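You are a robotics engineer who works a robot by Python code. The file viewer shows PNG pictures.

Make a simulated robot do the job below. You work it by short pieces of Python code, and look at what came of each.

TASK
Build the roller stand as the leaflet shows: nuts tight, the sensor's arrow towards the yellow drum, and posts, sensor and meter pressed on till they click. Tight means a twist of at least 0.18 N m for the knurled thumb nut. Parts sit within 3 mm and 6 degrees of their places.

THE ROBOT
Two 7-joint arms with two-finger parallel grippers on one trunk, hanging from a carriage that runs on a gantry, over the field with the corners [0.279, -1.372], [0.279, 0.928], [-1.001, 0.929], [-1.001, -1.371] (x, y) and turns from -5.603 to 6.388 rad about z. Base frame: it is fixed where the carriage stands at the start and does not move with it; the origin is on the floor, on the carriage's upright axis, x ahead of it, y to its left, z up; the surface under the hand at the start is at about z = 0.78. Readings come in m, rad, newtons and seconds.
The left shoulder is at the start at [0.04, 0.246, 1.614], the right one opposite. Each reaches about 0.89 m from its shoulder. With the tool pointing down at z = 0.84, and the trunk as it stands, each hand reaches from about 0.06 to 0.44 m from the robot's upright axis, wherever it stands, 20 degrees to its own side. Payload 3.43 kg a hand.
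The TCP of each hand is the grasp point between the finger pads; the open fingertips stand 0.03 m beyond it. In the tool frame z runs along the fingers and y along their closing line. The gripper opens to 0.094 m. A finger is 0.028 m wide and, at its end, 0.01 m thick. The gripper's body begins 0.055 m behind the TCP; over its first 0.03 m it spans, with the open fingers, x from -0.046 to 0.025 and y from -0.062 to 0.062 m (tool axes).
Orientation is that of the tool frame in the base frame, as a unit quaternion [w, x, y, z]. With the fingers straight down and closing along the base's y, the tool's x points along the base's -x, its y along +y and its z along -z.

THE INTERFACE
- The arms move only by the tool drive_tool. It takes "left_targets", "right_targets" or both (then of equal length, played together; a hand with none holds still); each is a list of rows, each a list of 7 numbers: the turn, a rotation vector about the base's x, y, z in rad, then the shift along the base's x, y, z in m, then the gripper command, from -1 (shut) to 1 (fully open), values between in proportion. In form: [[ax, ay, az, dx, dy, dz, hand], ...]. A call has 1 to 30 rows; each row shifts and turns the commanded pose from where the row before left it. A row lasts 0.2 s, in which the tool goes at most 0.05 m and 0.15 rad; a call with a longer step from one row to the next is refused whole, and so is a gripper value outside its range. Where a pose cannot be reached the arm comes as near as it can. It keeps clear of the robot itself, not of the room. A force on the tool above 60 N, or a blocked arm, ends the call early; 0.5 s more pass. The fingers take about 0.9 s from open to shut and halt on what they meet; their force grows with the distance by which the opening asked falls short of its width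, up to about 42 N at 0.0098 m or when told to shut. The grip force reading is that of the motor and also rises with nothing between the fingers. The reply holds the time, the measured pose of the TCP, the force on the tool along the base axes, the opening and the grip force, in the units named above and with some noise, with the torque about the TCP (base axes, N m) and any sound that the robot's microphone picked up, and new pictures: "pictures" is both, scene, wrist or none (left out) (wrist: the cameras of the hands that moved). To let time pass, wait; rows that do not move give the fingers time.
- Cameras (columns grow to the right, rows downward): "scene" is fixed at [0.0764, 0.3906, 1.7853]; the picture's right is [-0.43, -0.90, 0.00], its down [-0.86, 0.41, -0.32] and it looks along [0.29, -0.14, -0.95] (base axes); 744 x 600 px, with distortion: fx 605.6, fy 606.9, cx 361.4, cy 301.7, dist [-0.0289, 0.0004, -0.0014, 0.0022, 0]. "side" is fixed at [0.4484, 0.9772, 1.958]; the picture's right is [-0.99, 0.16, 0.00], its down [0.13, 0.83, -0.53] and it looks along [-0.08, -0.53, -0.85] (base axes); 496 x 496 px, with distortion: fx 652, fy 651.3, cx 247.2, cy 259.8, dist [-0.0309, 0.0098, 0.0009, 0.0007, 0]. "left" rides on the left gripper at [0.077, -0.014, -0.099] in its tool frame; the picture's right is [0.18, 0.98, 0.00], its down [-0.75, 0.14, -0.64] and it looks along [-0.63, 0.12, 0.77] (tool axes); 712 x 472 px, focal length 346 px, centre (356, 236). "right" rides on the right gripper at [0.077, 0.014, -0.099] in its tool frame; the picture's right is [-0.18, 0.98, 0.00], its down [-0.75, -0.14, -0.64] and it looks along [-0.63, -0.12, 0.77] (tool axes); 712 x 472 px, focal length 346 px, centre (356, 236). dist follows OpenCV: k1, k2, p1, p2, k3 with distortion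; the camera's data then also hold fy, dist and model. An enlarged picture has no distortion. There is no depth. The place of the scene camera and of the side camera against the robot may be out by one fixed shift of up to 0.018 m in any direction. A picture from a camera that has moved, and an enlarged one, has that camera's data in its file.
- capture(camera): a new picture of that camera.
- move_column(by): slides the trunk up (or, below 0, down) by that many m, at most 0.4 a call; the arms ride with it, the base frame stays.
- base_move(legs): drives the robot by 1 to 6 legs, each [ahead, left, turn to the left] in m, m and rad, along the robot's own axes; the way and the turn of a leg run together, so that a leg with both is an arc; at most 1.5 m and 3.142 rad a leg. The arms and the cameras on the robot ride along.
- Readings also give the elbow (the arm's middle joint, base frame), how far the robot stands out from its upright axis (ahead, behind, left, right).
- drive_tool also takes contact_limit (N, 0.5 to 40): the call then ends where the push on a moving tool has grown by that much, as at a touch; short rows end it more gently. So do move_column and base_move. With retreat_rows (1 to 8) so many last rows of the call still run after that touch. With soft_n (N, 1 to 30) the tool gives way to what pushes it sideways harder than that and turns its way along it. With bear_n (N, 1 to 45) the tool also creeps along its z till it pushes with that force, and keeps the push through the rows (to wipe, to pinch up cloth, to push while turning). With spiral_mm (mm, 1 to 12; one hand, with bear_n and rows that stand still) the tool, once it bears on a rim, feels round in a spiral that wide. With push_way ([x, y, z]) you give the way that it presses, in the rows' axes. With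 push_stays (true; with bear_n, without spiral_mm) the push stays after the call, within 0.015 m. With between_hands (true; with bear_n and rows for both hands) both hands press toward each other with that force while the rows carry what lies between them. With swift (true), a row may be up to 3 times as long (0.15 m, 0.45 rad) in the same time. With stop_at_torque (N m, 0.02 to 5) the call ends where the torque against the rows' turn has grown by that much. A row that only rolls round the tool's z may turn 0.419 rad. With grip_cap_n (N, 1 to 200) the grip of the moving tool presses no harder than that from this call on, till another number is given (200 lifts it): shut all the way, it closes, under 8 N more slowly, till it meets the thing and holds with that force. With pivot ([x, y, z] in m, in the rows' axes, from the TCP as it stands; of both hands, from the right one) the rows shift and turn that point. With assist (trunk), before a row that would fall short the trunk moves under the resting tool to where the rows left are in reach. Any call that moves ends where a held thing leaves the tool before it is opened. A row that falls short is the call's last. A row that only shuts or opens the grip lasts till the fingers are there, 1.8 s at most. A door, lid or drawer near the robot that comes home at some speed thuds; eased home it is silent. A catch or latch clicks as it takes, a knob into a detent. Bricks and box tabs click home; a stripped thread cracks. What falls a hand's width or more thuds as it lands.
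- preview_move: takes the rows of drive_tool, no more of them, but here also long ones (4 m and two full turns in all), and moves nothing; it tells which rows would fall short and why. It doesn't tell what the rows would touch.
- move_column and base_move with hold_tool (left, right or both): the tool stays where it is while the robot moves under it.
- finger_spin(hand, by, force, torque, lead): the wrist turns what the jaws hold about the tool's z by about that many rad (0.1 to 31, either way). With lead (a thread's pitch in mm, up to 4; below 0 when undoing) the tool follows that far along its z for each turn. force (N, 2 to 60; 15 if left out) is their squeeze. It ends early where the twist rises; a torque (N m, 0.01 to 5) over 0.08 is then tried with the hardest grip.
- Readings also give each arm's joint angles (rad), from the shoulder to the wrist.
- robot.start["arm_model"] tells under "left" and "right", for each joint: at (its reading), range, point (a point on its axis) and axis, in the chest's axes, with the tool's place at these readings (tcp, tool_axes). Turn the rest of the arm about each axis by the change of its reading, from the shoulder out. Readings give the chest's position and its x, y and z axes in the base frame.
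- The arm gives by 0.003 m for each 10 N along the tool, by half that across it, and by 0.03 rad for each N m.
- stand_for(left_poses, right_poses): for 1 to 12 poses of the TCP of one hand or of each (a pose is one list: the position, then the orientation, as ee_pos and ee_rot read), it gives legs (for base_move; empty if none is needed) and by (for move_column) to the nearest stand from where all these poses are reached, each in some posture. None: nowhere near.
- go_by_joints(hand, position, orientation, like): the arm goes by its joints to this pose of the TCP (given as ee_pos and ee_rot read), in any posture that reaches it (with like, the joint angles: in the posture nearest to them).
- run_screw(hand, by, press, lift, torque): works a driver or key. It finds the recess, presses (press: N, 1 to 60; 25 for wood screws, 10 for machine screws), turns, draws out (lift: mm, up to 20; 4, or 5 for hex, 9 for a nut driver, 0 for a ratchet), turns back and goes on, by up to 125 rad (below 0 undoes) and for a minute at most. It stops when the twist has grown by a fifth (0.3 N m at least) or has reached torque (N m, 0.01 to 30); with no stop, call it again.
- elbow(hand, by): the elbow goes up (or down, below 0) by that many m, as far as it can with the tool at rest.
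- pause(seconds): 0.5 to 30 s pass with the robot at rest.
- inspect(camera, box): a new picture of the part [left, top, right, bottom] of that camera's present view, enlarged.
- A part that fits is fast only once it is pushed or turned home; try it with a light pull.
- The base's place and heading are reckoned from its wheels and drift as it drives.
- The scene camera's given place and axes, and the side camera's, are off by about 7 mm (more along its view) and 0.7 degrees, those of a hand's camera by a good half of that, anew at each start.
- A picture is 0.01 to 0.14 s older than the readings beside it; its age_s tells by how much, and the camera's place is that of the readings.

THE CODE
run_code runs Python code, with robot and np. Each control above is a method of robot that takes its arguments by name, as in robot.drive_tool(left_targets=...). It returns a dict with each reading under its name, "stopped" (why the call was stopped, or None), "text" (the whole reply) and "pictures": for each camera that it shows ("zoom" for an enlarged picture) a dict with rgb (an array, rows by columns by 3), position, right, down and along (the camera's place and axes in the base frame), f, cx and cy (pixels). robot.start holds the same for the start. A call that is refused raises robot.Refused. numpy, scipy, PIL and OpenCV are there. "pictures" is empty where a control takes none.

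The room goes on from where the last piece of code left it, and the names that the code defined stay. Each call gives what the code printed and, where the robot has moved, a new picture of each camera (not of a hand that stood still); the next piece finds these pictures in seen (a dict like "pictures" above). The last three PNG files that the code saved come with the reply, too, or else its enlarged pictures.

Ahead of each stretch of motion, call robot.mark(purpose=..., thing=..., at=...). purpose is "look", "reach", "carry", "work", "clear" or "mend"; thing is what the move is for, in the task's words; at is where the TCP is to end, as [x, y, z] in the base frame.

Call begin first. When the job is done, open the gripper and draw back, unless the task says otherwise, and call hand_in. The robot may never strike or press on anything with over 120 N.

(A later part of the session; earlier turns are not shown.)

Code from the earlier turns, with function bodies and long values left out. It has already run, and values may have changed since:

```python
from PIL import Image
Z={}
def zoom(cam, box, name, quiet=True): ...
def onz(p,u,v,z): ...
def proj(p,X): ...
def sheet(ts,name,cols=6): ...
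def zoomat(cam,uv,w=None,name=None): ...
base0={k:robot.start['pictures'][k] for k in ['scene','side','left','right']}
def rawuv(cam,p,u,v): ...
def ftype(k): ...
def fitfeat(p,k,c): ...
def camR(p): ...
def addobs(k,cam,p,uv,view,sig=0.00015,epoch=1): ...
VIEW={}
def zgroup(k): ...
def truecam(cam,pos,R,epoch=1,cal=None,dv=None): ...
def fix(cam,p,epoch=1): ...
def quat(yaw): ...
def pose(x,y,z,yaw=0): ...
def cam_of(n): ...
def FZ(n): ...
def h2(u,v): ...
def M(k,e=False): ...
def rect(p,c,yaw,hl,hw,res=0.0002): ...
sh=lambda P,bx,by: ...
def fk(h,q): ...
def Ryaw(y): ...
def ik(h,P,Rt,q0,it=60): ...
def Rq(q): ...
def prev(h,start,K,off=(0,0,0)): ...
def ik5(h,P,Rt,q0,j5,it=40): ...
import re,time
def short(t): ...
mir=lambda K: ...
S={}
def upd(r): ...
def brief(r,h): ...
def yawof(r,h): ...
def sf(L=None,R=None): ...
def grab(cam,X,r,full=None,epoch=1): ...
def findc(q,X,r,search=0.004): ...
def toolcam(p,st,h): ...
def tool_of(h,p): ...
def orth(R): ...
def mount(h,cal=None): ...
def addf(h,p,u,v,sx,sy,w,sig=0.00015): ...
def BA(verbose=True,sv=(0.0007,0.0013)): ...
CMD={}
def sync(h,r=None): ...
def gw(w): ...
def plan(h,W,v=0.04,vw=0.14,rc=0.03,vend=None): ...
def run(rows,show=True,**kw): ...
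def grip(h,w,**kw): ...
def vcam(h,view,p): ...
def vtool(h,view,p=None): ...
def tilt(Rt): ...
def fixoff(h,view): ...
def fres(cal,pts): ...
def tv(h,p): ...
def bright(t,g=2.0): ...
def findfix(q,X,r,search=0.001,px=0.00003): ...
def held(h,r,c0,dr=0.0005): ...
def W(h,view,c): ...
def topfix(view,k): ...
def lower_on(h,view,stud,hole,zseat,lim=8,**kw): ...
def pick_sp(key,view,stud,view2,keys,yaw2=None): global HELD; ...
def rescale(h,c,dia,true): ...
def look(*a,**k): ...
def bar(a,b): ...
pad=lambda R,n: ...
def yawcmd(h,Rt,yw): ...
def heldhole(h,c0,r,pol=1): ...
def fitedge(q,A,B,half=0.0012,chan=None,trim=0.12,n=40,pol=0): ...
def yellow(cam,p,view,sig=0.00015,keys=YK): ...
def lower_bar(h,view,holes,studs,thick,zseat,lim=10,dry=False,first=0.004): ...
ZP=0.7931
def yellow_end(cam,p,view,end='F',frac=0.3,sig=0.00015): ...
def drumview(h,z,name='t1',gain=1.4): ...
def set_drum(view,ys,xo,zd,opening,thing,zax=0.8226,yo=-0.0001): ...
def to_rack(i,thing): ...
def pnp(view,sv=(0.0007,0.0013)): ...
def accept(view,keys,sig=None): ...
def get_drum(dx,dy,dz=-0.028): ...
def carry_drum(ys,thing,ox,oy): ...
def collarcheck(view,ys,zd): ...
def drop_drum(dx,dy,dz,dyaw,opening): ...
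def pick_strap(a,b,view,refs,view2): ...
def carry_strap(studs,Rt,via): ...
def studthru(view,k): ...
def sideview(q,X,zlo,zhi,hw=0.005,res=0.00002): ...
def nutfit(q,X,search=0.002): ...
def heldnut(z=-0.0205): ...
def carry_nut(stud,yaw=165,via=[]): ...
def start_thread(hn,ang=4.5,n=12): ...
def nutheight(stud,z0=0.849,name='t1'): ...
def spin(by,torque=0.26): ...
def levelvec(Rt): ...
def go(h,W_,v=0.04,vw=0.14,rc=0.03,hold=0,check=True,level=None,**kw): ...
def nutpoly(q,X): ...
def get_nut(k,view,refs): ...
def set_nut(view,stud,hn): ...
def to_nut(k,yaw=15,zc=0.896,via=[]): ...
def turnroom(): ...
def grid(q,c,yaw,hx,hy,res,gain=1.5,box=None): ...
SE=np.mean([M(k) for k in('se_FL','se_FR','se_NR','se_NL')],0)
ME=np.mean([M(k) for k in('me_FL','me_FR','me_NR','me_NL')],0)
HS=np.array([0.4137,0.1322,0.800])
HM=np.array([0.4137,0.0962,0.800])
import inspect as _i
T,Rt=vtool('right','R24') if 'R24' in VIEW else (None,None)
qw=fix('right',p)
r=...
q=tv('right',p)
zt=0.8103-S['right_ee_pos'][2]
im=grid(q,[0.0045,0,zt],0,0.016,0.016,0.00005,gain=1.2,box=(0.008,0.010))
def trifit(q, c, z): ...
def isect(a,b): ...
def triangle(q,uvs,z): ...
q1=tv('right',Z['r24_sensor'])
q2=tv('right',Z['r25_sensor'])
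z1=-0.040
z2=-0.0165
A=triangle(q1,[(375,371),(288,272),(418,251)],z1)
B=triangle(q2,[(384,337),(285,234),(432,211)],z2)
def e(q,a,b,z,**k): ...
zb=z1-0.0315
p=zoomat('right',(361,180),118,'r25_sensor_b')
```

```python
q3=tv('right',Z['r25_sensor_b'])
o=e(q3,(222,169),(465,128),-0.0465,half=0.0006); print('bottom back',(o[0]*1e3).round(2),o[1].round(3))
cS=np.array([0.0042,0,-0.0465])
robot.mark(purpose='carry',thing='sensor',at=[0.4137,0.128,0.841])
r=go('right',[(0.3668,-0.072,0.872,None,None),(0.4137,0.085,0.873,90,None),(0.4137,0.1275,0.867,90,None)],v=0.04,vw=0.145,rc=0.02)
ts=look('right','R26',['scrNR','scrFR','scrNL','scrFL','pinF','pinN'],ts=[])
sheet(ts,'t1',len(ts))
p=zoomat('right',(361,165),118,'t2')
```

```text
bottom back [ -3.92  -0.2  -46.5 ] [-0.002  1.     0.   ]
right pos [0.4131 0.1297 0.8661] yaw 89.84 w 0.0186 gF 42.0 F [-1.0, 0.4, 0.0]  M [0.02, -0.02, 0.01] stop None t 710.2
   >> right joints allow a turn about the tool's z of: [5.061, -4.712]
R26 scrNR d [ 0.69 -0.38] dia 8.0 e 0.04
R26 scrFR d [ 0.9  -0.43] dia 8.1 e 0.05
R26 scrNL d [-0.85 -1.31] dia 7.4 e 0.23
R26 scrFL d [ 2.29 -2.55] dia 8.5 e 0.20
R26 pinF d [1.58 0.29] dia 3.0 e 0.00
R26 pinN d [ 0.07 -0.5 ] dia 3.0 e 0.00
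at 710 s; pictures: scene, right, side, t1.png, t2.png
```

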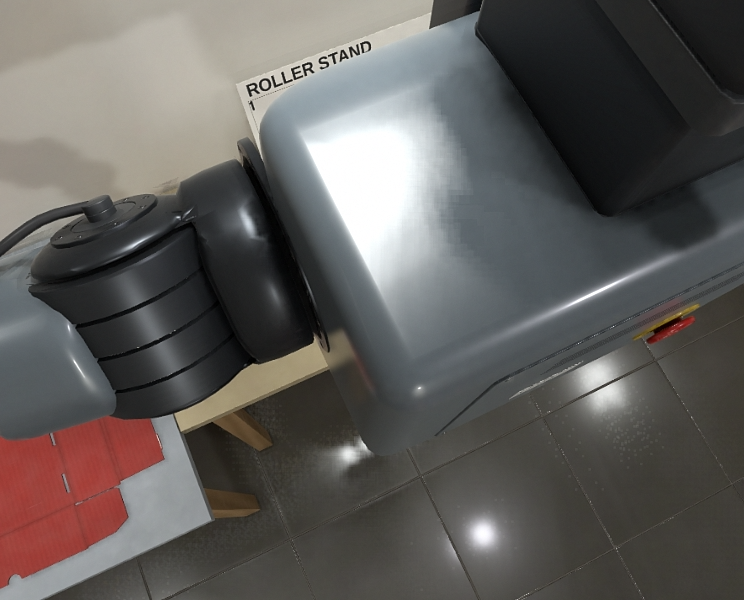

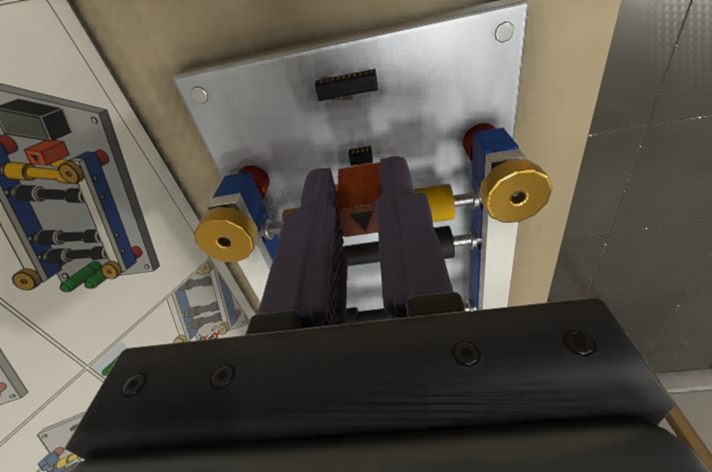

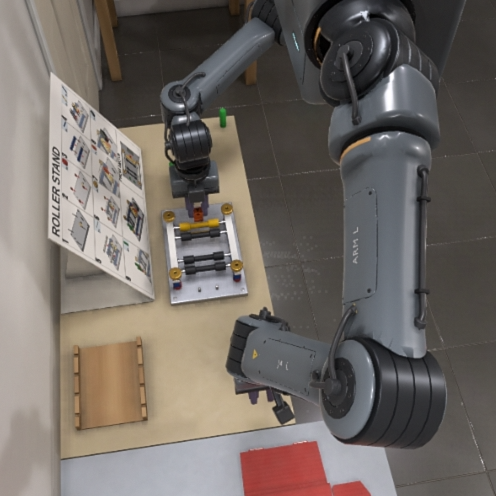

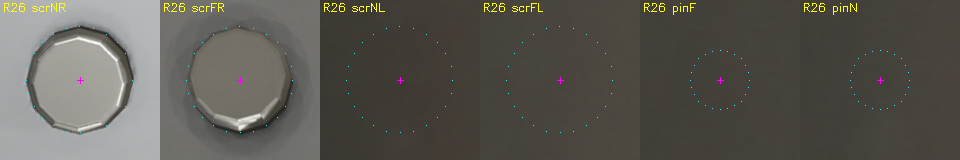

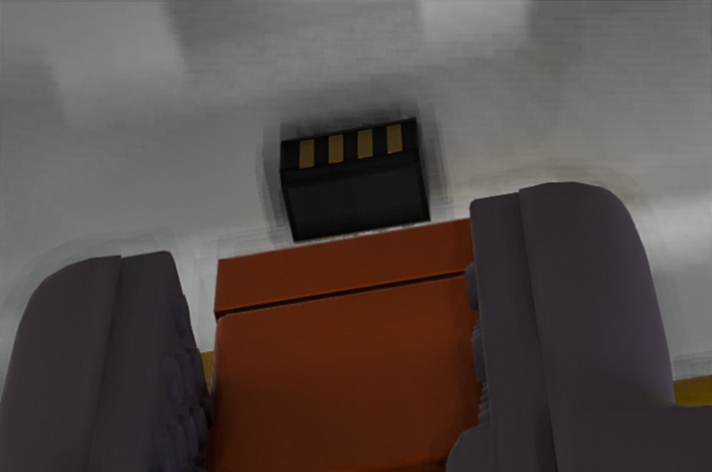

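```python
accept('R26',['scrNR','scrFR']); pnp('R26'); T,Rt=fixoff('right','R26')
p=zoomat('right',(361,165),118,'r26_hs'); q=vcam('right','R26',p)
print('sensor foot',W('right','R26',cS))
im1=grid(q,HS,np.pi/2,0.012,0.012,0.00004,gain=2.2,box=(0.00325,0.006))
o=e(q,(283,141),(415,118),ZP,half=0.0006); print('socket foot edge',(o[0]*1e3).round(2),o[1].round(3))
for uv in[(280.5,141),(416,118)]: print((onz(q,*uv,ZP)*1e3).round(2))
o=e(q,(296,240.5),(429,220),0.8,half=0.0004); print('socket far top edge',(o[0]*1e3).round(2),o[1].round(3))
for uv in[(293,241),(431,220)]: print((onz(q,*uv,0.8)*1e3).round(2))
o=e(tv('right',p),(222,260),(465,219),-0.0465,half=0.0006); print('sensor bottom back (hand)',(o[0]*1e3).round(2),o[1].round(3))
p2=zoomat('right',(347,85),118,'r26_hm'); q2=vcam('right','R26',p2)
im2=grid(q2,HM,np.pi/2,0.012,0.018,0.00004,gain=2.2,box=(0.00385,0.014))
Image.fromarray(np.hstack([im1,im2])).save('t1.png')
```

```text
R26 dv [-0.6  0.4 -0.2  0.2  0.4  0.2] sd [0.3 0.3 0.4 1.2 1.2 1.1] res {'scrNR': 0.0, 'scrFR': 0.3}
true tcp [0.4135 0.1286 0.8668] tilt mrad, yaw [-3.1 -0.9] 89.83 off mm [-0.31  1.03 -0.19]
sensor foot [0.4134 0.1327 0.8203]
socket foot edge [413.6  128.47 793.1 ] [-1. -0.  0.]
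[419.66 128.55 793.1 ]
[407.67 128.59 793.1 ]
socket far top edge [413.57 134.89 800.  ] [-1.     0.007  0.   ]
[419.65 134.69 800.  ]
[407.57 134.88 800.  ]
sensor bottom back (hand) [ -4.22  -0.21 -46.5 ] [-0.001  1.    -0.   ]
at 710 s; pictures: r26_hs.png, r26_hm.png, t1.png
```

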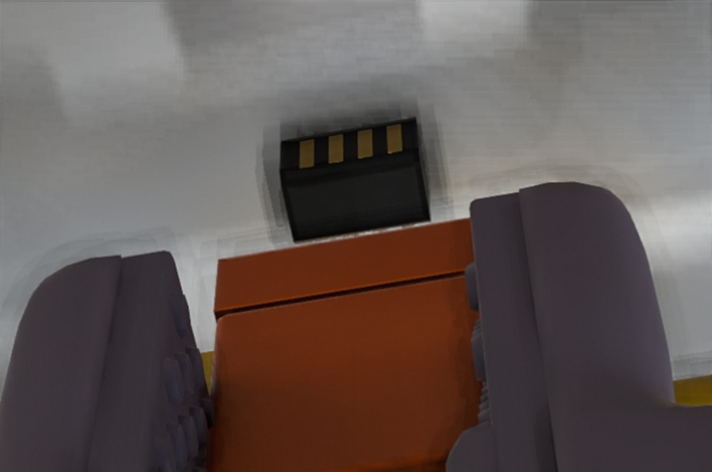

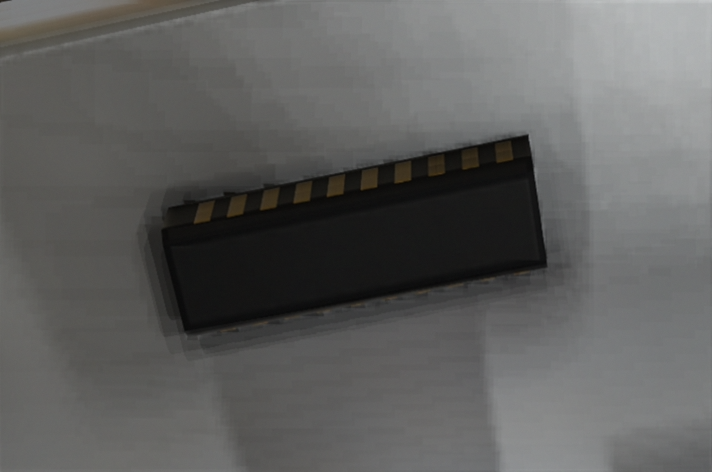

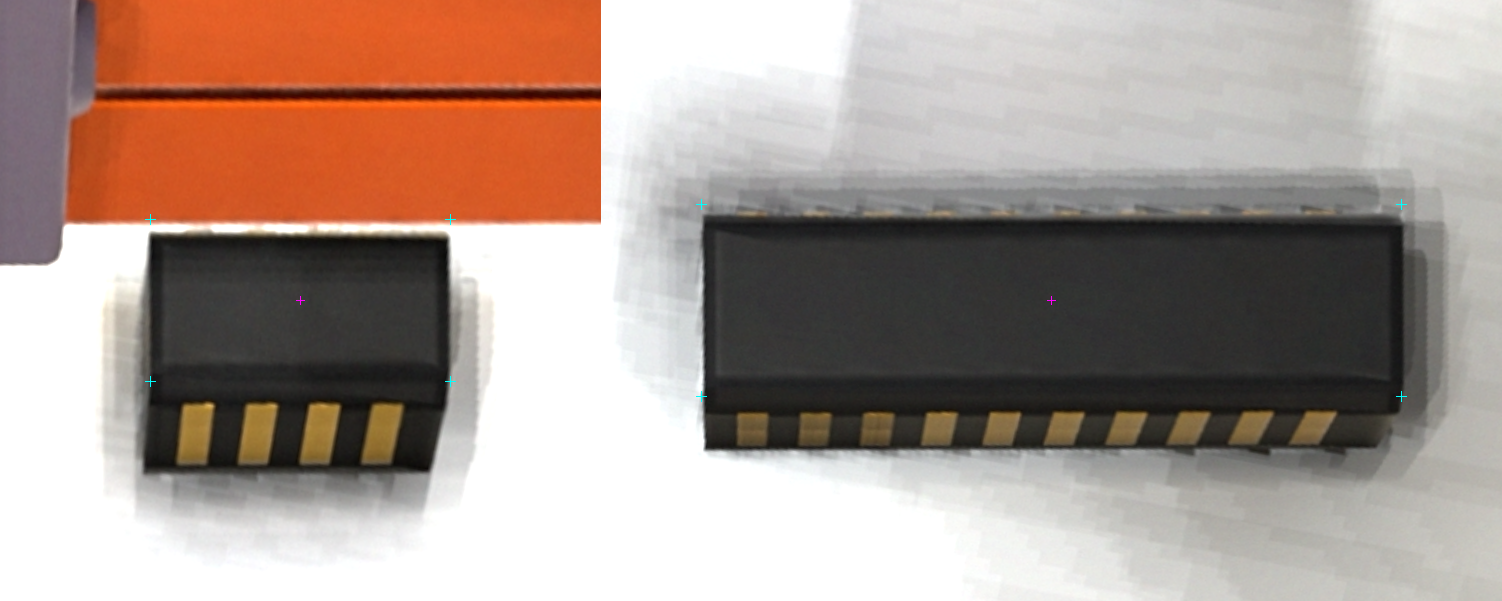

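```python
print((onz(tv('right',p),218,260,-0.0465)*1e3).round(2))
HS=np.array([0.41365,0.13205,0.8]); HM=np.array([0.41365,0.096,0.8])
cS=np.array([0.0038,0,-0.0465])
d=HS+[0,0,0.003]-W('right','R26',cS); print(d*1e3)
t=CMD['right']['p']+d
robot.mark(purpose='carry',thing='sensor',at=[float(t[0]),float(t[1]),0.84])
r=go('right',[(*t,yawcmd('right',Rt,90),None)],v=0.01)
ts=look('right','R27',['scrNR','scrFR'],ts=[])
accept('R27',['scrNR','scrFR']); pnp('R27'); T,Rt=fixoff('right','R27')
print('sensor foot',W('right','R27',cS))
p=zoomat('right',(361,165),118,'t2')
```

```text
[ -3.81  -9.88 -46.5 ]
[  0.3     -0.2603 -17.3099]
right pos [0.4157 0.1285 0.8495] yaw 90.16 w 0.0186 gF 41.5 F [0.8, 0.5, -0.8]  M [0.0, 0.01, 0.0] stop None t 711.0
   >> right joints allow a turn about the tool's z of: [4.363, -4.538]
R27 scrNR d [ 1.18 -0.71] dia 8.0 e 0.04
R27 scrFR d [ 0.36 -0.94] dia 8.1 e 0.07
R27 dv [-0.7  0.5  0.7  0.4  0.3  0.5] sd [0.3 0.2 0.4 1.3 1.2 1.1] res {'scrNR': 0.5, 'scrFR': 0.6}
true tcp [0.4142 0.1286 0.8491] tilt mrad, yaw [-3.8 -1. ] 90.27 off mm [ 0.12  1.34 -0.55]
sensor foot [0.414  0.1324 0.8026]
at 711 s; pictures: scene, right, side, t2.png
```

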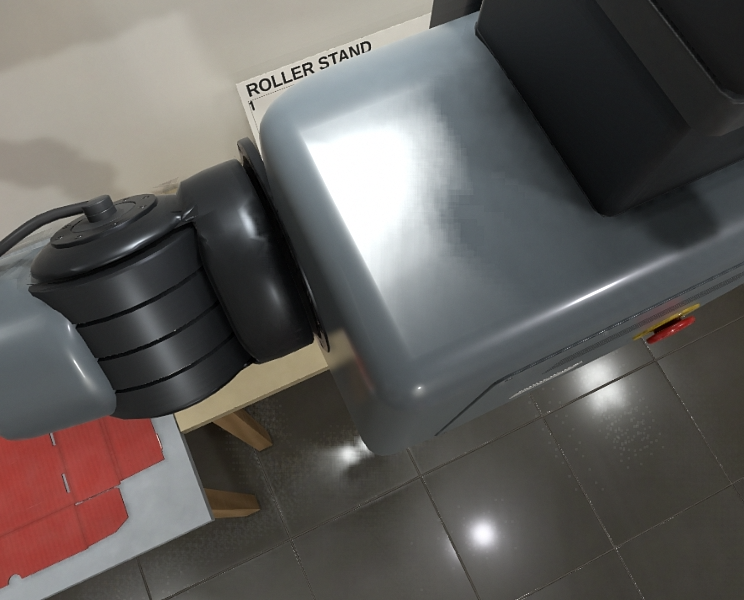

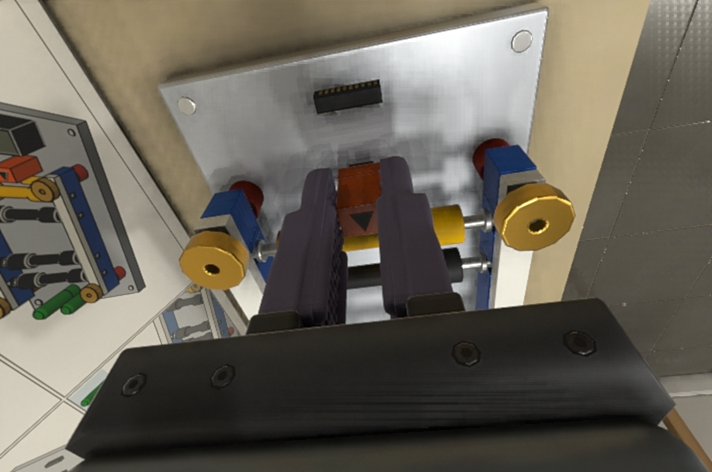

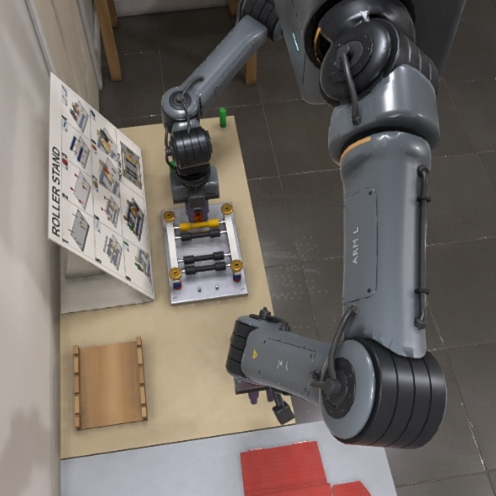

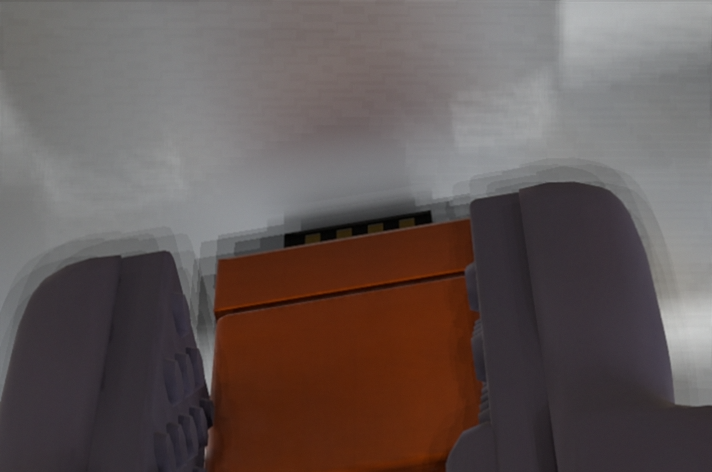

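```python
t=CMD['right']['p']+[-0.0003,-0.0003,0]
robot.mark(purpose='work',thing='sensor',at=[float(t[0]),float(t[1]),0.839])
rows=[[0,0,0,-0.0003,-0.0003,-0.0015,-1]]+[[0,0,0,0,0,-0.0012,-1] for _ in range(8)]
r=run({'right':rows},contact_limit=6)
print(r['text'])
ts=look('right','R28',['scrNR','scrFR'],ts=[])
accept('R28',['scrNR','scrFR']); pnp('R28'); T,Rt=vtool('right','R28'); print(T,tilt(Rt))
print('sensor foot',W('right','R28',cS))
p=zoomat('right',(361,185),118,'t2')
```

```text
right pos [0.4142 0.128  0.842 ] yaw 90.32 w 0.0186 gF 42.1 F [-1.2, 0.4, -0.9]  M [-0.03, -0.02, 0.01] stop stopped in row 9 (right hand): the force on the tool changed by as much as was asked; the commanded pose now lies on the row's line, as far along as the tool got t 713.2
   >> right joints allow a turn about the tool's z of: [4.189, -4.538] | heard: snap | stopped in row 9 (right hand): the force on the tool changed by as much as was asked; the commanded pose now lies on the row's line, as far along as the tool got
clock: 713.2
left_ee_pos: [0.3513, 0.5698, 0.9032]
left_ee_rot: [0.001, 0.705, 0.709, -0.001]
left_wrist_force: [0.2, 0.1, 0.8]
left_moment: [0.0, 0.01, -0.03]
left_width: 0.0179
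left_gripper_force: 0.1
left_joint angles: [0.785, 1.328, -1.925, 2.058, -0.541, -0.599, 0.426]
left_elbow: [0.2799, 0.7713, 1.3749]
right_ee_pos: [0.4142, 0.128, 0.842]
right_ee_rot: [0.002, 0.709, -0.705, 0.0]
right_wrist_force: [-1.2, 0.4, -0.9]
right_moment: [-0.03, -0.02, 0.01]
right_width: 0.0186
right_gripper_force: 42.1
right_joint angles: [-0.03, 0.34, -0.785, 1.651, -0.885, -1.286, 0.11]
right_elbow: [0.2236, -0.1347, 1.1347]
right joints allow a turn about the tool's z of: [4.189, -4.538]
trunk travel left (down, up): [-0.615, 0.166]
robot x, y, heading: [0.1717, 0.2037, -0.004]
stands out: [0.295, 0.094, 0.642, 0.418]
chest position: [0.1721, 0.2046, 1.4621]
chest axes: [[1.0, 0.0008, -0.0001], [-0.0008, 1.0, 0.0], [0.0001, 0.0, 1.0]]
heard: snap
stops so far: 2
stopped in row 9 (right hand): the force on the tool changed by as much as was asked; the commanded pose now lies on the row's line, as far along as the tool got
R28 scrNR d [0.76 1.03] dia 8.0 e 0.04
R28 scrFR d [0.34 0.85] dia 8.2 e 0.07
R28 dv [-0.5 -0.9  0.3 -0.4  0.2  0.3] sd [0.3 0.2 0.3 1.3 1.2 1.1] res {'scrNR': 0.6, 'scrFR': 0.2}
[0.4138 0.1272 0.841 ] (array([-3.4, -0.2]), 90.28)
sensor foot [0.4136 0.131  0.7945]
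at 713 s; pictures: scene, right, side, t2.png
```

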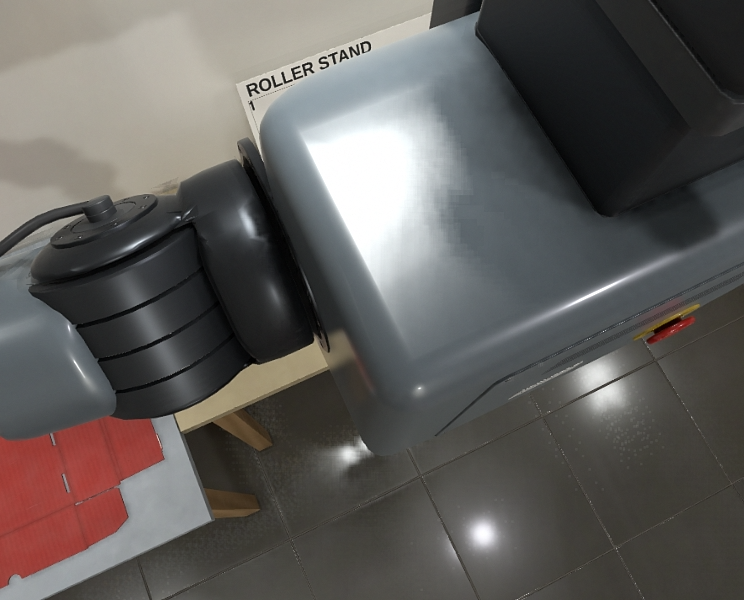

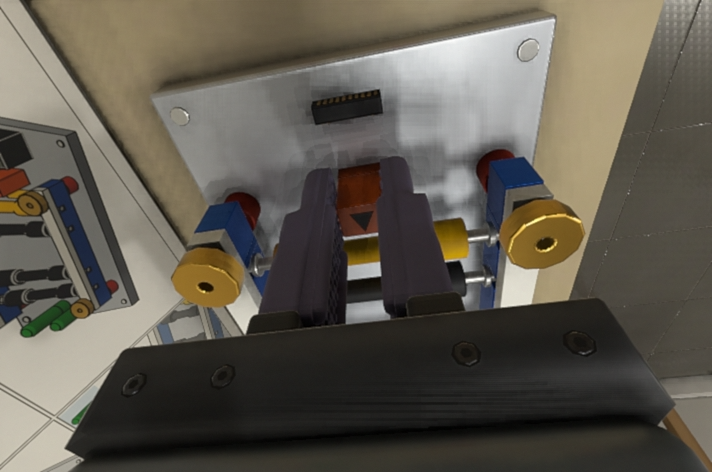

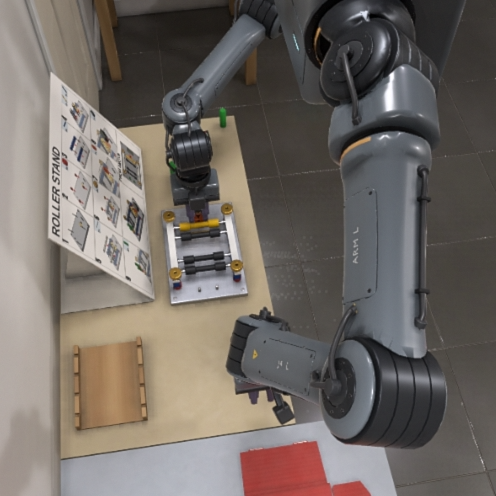

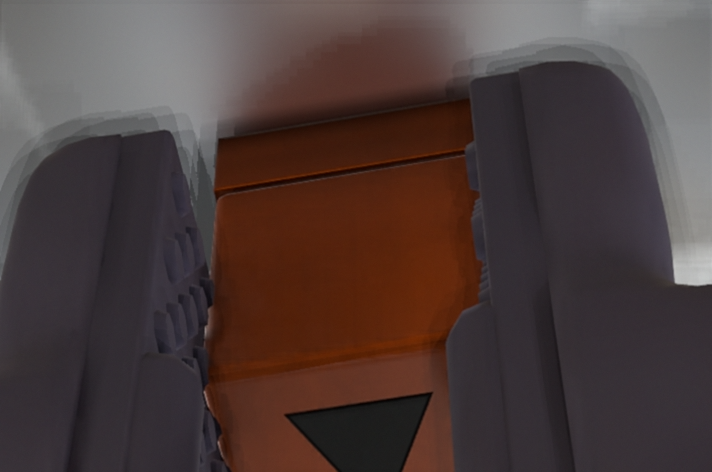

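```python
robot.mark(purpose='work',thing='sensor',at=[0.414,0.128,0.840])
r=run({'right':[[0,0,0,0,0,-0.001,-1] for _ in range(6)]},contact_limit=12)
def foot(view,c,keys=('scrNR','scrFR')):
    ts=look('right',view,list(keys),ts=[]); accept(view,list(keys)); pnp(view); T,Rt=vtool('right',view)
    print('tcp',T,tilt(Rt),'foot',W('right',view,c)); return T,Rt
foot('R29',cS)
p=zoomat('right',(361,185),118,'t2')
o=e(tv('right',p),(222,139),(465,99),-0.0465,half=0.001); print('sensor bottom back (hand)',(o[0]*1e3).round(2),o[1].round(3))
print(CMD['right'])
```

```text
right pos [0.4143 0.1281 0.842 ] yaw 90.32 w 0.0186 gF 41.8 F [-0.6, -2.6, 1.0]  M [-0.08, 0.02, 0.04] stop stopped in row 5 (right hand): the force on the tool changed by as much as was asked; the commanded pose now lies on the row's line, as far along as the tool got t 714.7
   >> right joints allow a turn about the tool's z of: [4.189, -4.538] | stopped in row 5 (right hand): the force on the tool changed by as much as was asked; the commanded pose now lies on the row's line, as far along as the tool got
R29 scrNR d [0.77 1.  ] dia 8.0 e 0.05
R29 scrFR d [0.33 0.83] dia 8.2 e 0.08
R29 dv [-0.5 -0.9  0.3 -0.4  0.2  0.3] sd [0.3 0.2 0.3 1.3 1.2 1.1] res {'scrNR': 0.6, 'scrFR': 0.2}
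tcp [0.4138 0.1273 0.8411] (array([-4. , -1.6]), 90.29) foot [0.4136 0.131  0.7945]
sensor bottom back (hand) [ -3.79  -0.2  -46.5 ] [-0.004  1.     0.   ]
{'p': array([0.4143, 0.1281, 0.842 ]), 'yaw': np.float64(1.5764500192187954), 'g': np.float64(-1.0)}
at 715 s; pictures: scene, side, t2.png
```

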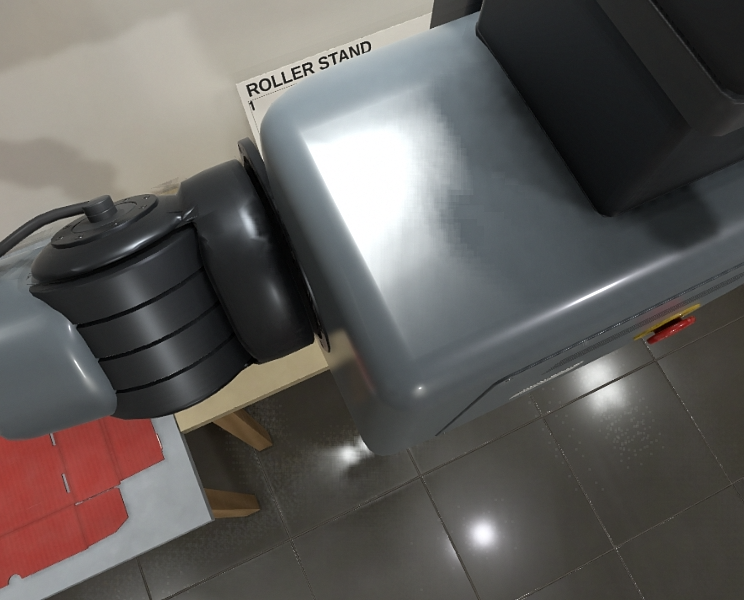

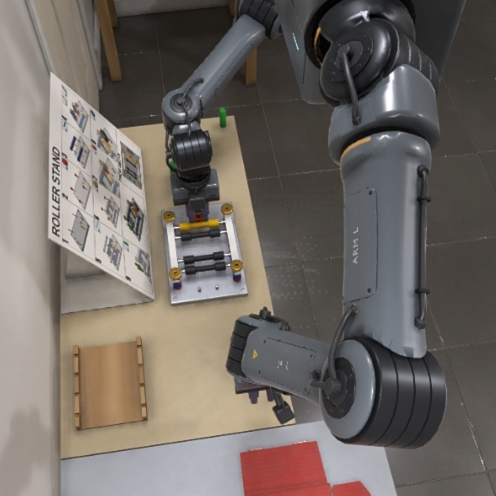

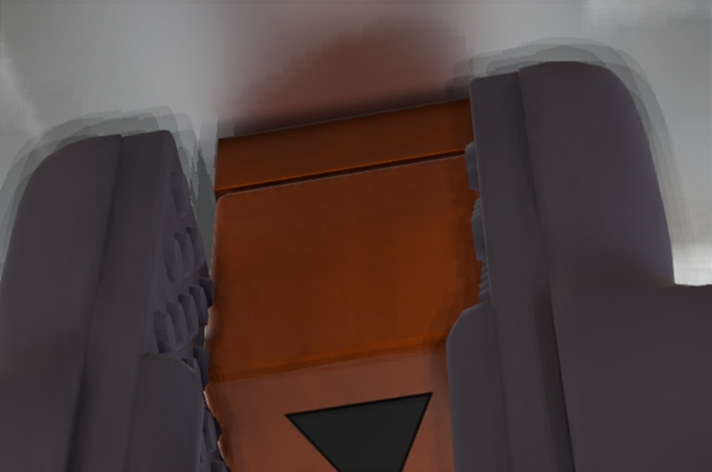

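```python
r=run({'right':[[0,0,0,0,0,0.0006,-1] for _ in range(5)]},contact_limit=3)
p=zoomat('right',(361,185),118,'t2')
foot('R30',cS)
# the meter and the posts, seen from the side
p=zoomat('side',proj(fix('side',base0['side']),ME),70,'si_meter')
q=fix('side',p)
im=grid(q,ME,np.radians(6.7),0.04,0.03,0.00015,gain=1.6,box=(0.02675,0.01375)); Image.fromarray(im).save('t1.png')
print(M('post1'),M('post2'))
```

```text
right pos [0.4143 0.1281 0.842 ] yaw 90.32 w 0.0186 gF 42.2 F [-0.9, -1.4, 0.2]  M [-0.11, 0.03, 0.03] stop stopped in row 3 (right hand): the force on the tool changed by as much as was asked; the commanded pose now lies on the row's line, as far along as the tool got t 715.8
   >> right joints allow a turn about the tool's z of: [4.189, -4.538] | stopped in row 3 (right hand): the force on the tool changed by as much as was asked; the commanded pose now lies on the row's line, as far along as the tool got
R30 scrNR d [0.76 1.03] dia 8.0 e 0.05
R30 scrFR d [0.34 0.81] dia 8.2 e 0.07
R30 dv [-0.5 -0.9  0.3 -0.4  0.2  0.4] sd [0.3 0.2 0.3 1.3 1.2 1.1] res {'scrNR': 0.7, 'scrFR': 0.3}
tcp [0.4138 0.1273 0.841 ] (array([-3.9, -1.5]), 90.3) foot [0.4136 0.131  0.7945]
[ 0.4551 -0.0227  0.8306] [ 0.3199 -0.1702  0.8314]
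at 716 s; pictures: scene, side, t2.png, si_meter.png, t1.png
```

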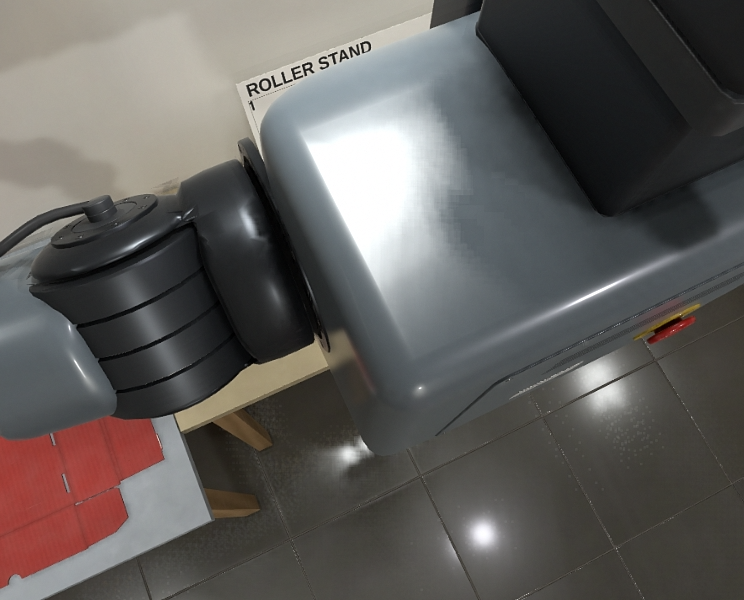

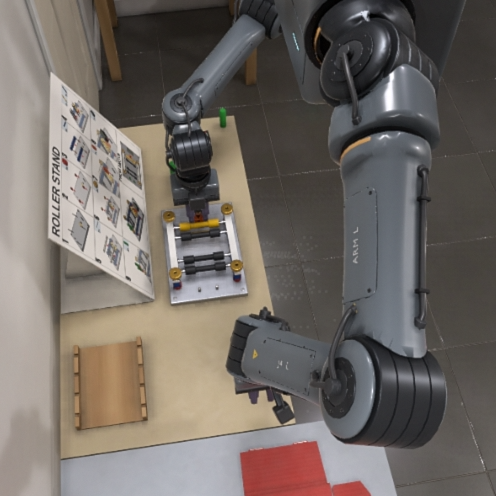

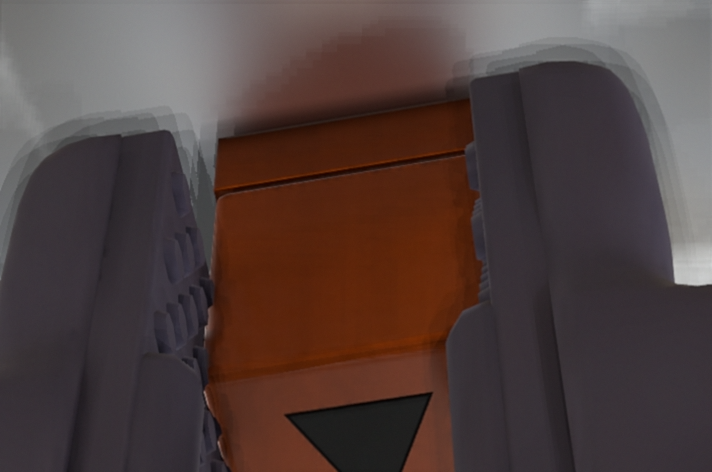

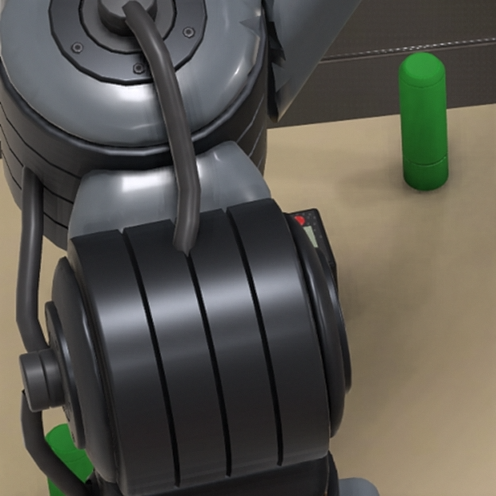

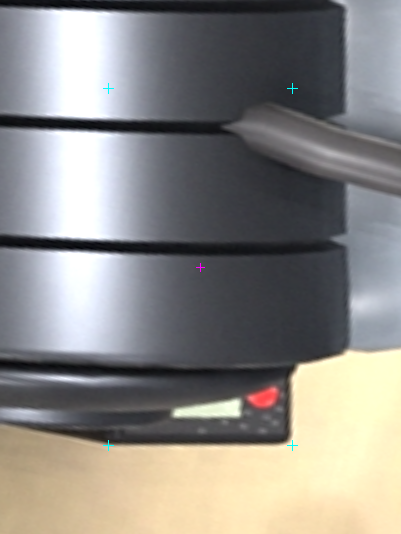

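```python
robot.mark(purpose='clear',thing='sensor',at=[0.414,0.128,0.88])
r=grip('right',0.027)
c=CMD['right']['p']
robot.mark(purpose='reach',thing='meter',at=[0.3865,-0.116,0.85])
r=go('right',[(c[0],c[1],0.880,None,None),(0.408,0.06,0.881,92,0.034),(0.388,-0.095,0.879,96.7,0.067),(0.3865,-0.1161,0.851,96.7,0.067)],v=0.04,rc=0.018)
time.sleep(0.5)
p=zoomat('right',(361,165),220,'r31_meter')
qw=fix('right',p)
im=grid(qw,ME,np.radians(96.7),0.025,0.042,0.0001,gain=1.8,box=(0.01375,0.02675))
Image.fromarray(im).save('t1.png')
p=zoomat('side',proj(fix('side',base0['side']),[0.4137,0.132,0.81]),70,'t3')
```

```text
right pos [0.4159 0.1285 0.8424] yaw 90.16 w 0.027 gF 0.0 F [0.9, -0.1, -0.5] [-0.41, -0.77, -0.01] M [0.0, 0.02, -0.01] stop None t 716.7
   >> right joints allow a turn about the tool's z of: [4.189, -4.538]
right pos [ 0.385  -0.1163  0.8502] yaw 96.65 w 0.0698 gF 0.0 F [0.9, -0.7, -0.3]  M [-0.01, 0.0, -0.02] stop None t 719.3
   >> right joints allow a turn about the tool's z of: [3.665, -3.142]
at 719 s; pictures: scene, right, side, r31_meter.png, t1.png, t3.png
```

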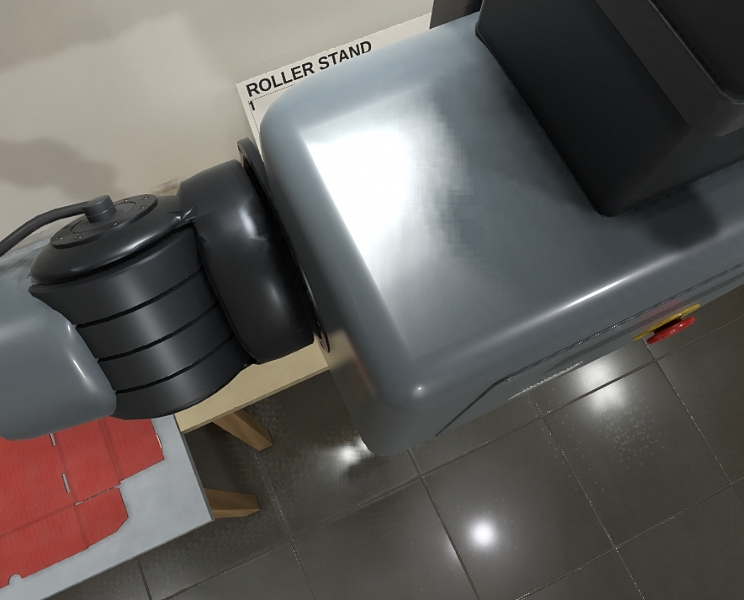

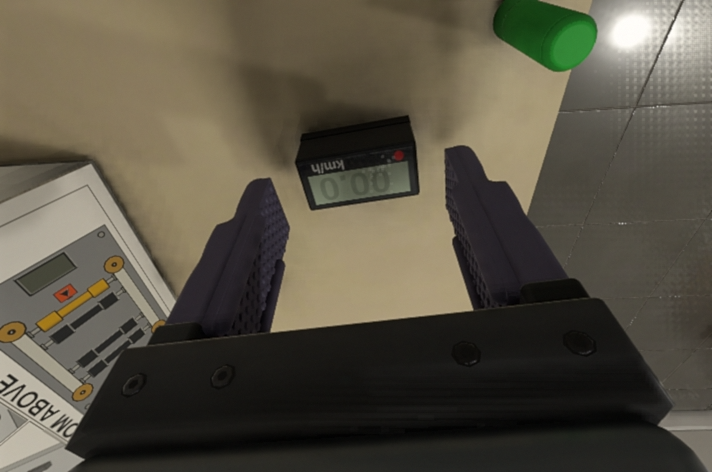

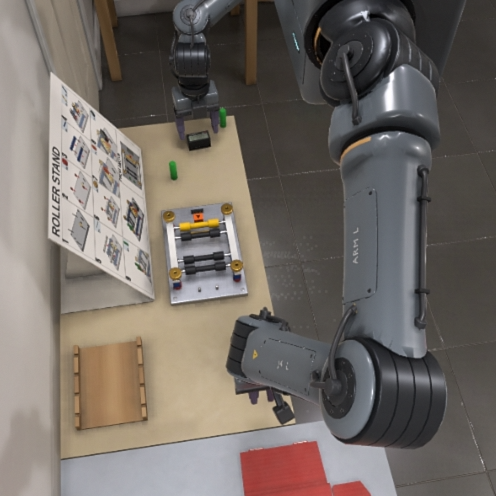

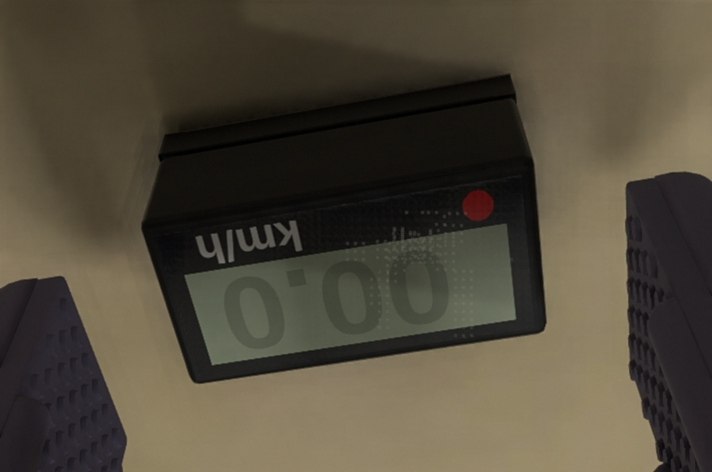

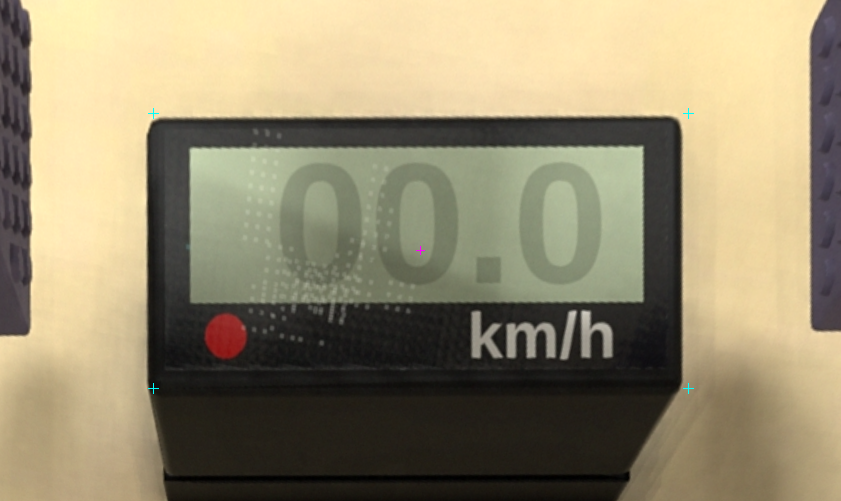

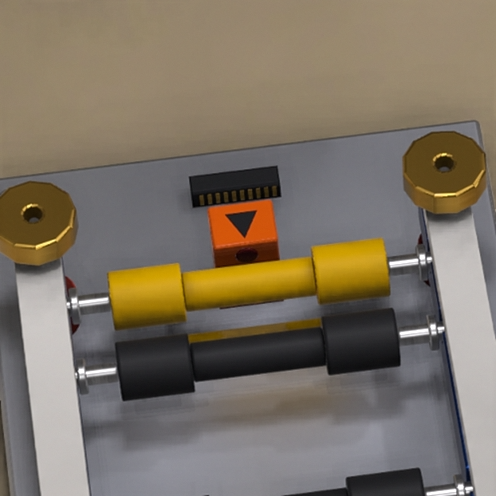

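```python
p=zoom('right',[0,225,150,325],'t2')
im=Image.fromarray(bright(p['rgb'],1.4)).rotate(180); im.save('t2.png')
qh=tv('right',Z['r31_meter'])
zt=0.8085-(S['right_ee_pos'][2]-0.0005); print(zt)
def quad(q,uvs,z,half=0.0008):
    P=[onz(q,u,v,z) for u,v in uvs]
    E=[fitedge(q,P[i],P[(i+1)%4],half=half,trim=0.1) for i in range(4)]
    X=np.array([isect(E[i-1],E[i]) for i in range(4)]); return X
D=quad(qh,[(185,275),(506,224),(516,320),(212,365)],zt); print((D*1e3).round(2), D.mean(0)*1e3,[round(np.linalg.norm(D[i]-D[i-1])*1e3,2) for i in range(4)])
for nm,a,b,z in[('far top',(205,381),(535,333),zt),('left top',(145,235),(190,372),zt),('right top',(535,170),(546,320),zt),('bottom back',(168,134),(508,74),zt-0.0293)]:
    o=e(qh,a,b,z,half=0.0008); print(nm,(o[0]*1e3).round(2),o[1].round(3),round(o[2],3))
for uv in[(165,135),(511,74)]: print((onz(qh,*uv,zt-0.0293)*1e3).round(2))
```

```text
-0.041200000000000014
[[ -5.07 -23.42 -41.2 ]
 [ -5.07  21.59 -41.2 ]
 [ 10.38  21.6  -41.2 ]
 [ 10.35 -23.42 -41.2 ]] [  2.6463  -0.9132 -41.2   ] [np.float64(15.42), np.float64(45.02), np.float64(15.45), np.float64(45.02)]
far top [ 13.33  -0.49 -41.2 ] [0.001 1.    0.   ] 0.032
left top [ -0.45 -27.25 -41.2 ] [1.    0.001 0.   ] 0.02
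right top [ -0.34  25.85 -41.2 ] [1.    0.002 0.   ] 0.02
bottom back [-13.75  -0.57 -70.5 ] [-0.001  1.     0.   ] 0.025
[-13.78 -27.46 -70.5 ]
[-13.75  26.26 -70.5 ]
at 719 s; pictures: t2.png
```

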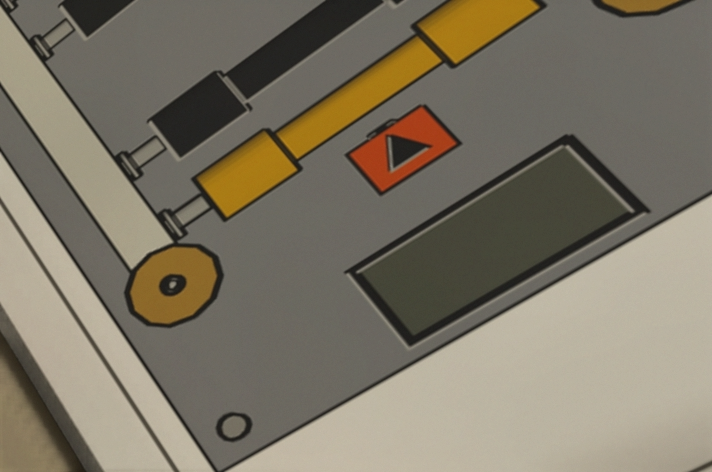

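```python
t=CMD['right']['p']+[0.0006,0.0006,-0.0275]
robot.mark(purpose='reach',thing='meter',at=[float(x) for x in t])
r=go('right',[(*t,None,0.064)],v=0.02,contact_limit=6)
if not r['stopped']:
    r=grip('right',-1,grip_cap_n=40)
time.sleep(0.4)
p=zoomat('right',(361,190),220,'r32_meter')
zpick=S['right_ee_pos'][2]
```

```text
right pos [ 0.3863 -0.1156  0.8229] yaw 96.65 w 0.0638 gF 0.1 F [0.1, -0.3, -0.2]  M [0.0, -0.03, 0.0] stop None t 720.7
   >> right joints allow a turn about the tool's z of: [3.316, -3.142]
right pos [ 0.3865 -0.1155  0.823 ] yaw 96.65 w 0.0528 gF 42.2 F [0.3, -0.7, -0.7] [0.4, -0.05, -0.29] M [0.01, 0.04, 0.01] stop None t 722.0
   >> right joints allow a turn about the tool's z of: [3.316, -3.142]
at 722 s; pictures: scene, right, side, r32_meter.png
```

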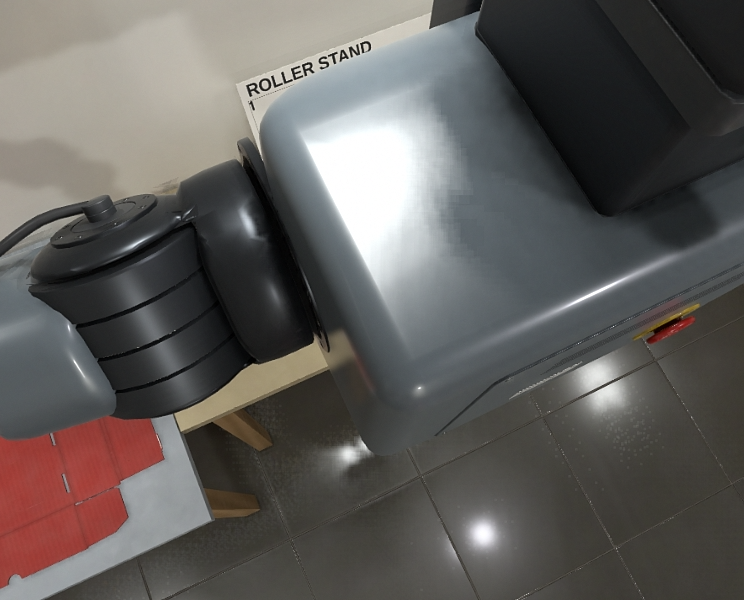

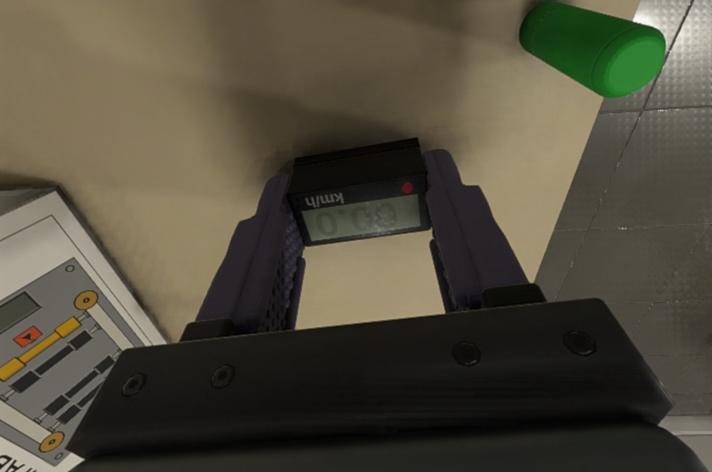

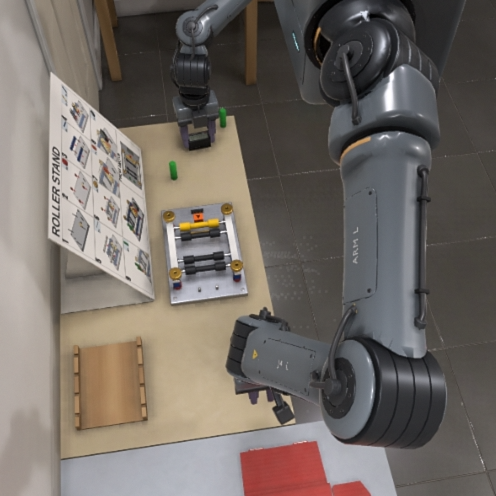

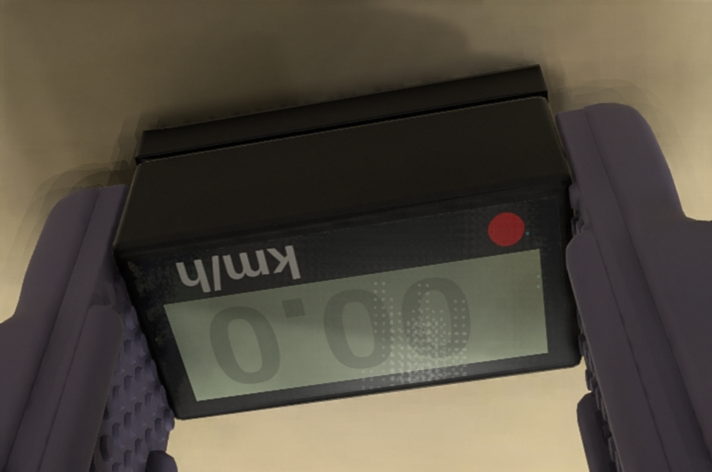

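```python
def meterpose(p,zb=-0.0436):
    qh=tv('right',p)
    A=np.array([-0.014,-0.027,zb]); B=np.array([-0.014,0.027,zb])
    o=fitedge(qh,A,B,half=0.0015); 
    l=fitedge(qh,A,A+[0.003,0,0],half=0.001); 
    print('bottom back',(o[0]*1e3).round(2),o[1].round(4),round(o[2],3))
    zt=zb+0.029
    D=quad(qh,[proj(qh,[x,y,zt]) for x,y in[(-0.005,-0.0227),(-0.005,0.0227),(0.0105,0.0227),(0.0105,-0.0227)]],zt,half=0.0015)
    print('display',(D.mean(0)*1e3).round(2),[round(float(np.linalg.norm(D[i]-D[i-1])*1e3),2) for i in range(4)])
    return o,D
o,D=meterpose(Z['r32_meter'])
for uv in[(144,131),(541,65)]: print((onz(tv('right',Z['r32_meter']),*uv,-0.0436)*1e3).round(2))
c=CMD['right']['p']
robot.mark(purpose='carry',thing='meter',at=[0.4137,0.096,0.837])
r=go('right',[(c[0],c[1],0.880,None,None),(0.4137,0.07,0.880,90,None),(0.4137,0.0955,0.866,90,None)],v=0.04,rc=0.025)
T,Rt=foot('R33',np.array([0,0,-0.0436])); fixoff('right','R33')
p=zoomat('right',(361,190),220,'r33_meter')
o,D=meterpose(p)
```

```text
bottom back [-14.1   0.  -43.6] [-0.0019  1.      0.    ] 0.013
display [  2.74  -0.21 -14.6 ] [15.55, 45.44, 15.57, 45.45]
[-14.22 -26.78 -43.6 ]
[-14.08  27.19 -43.6 ]
right pos [0.4133 0.0962 0.8651] yaw 89.92 w 0.0528 gF 42.0 F [0.7, -0.1, -0.3]  M [0.01, 0.0, 0.0] stop None t 724.3
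   >> right joints allow a turn about the tool's z of: [4.887, -4.538]
R33 scrNR d [ 0.12 -0.44] dia 8.1 e 0.05
R33 scrFR d [ 0.06 -0.58] dia 8.2 e 0.07
R33 dv [-0.1  0.4  0.1  0.3 -0.   0.2] sd [0.3 0.3 0.4 1.2 1.2 1.2] res {'scrNR': 0.1, 'scrFR': 0.3}
tcp [0.4135 0.0951 0.865 ] (array([-0.9, -0.7]), 89.93) foot [0.4135 0.0951 0.8214]
true tcp [0.4135 0.0951 0.865 ] tilt mrad, yaw [-0.9 -0.7] 89.93 off mm [-0.21 -0.41 -1.  ]
bottom back [-14.23   0.   -43.6 ] [-0.0032  1.      0.    ] 0.15
display [  2.78  -0.2  -14.6 ] [15.58, 45.54, 15.59, 45.36]
at 724 s; pictures: scene, right, side, r33_meter.png
```

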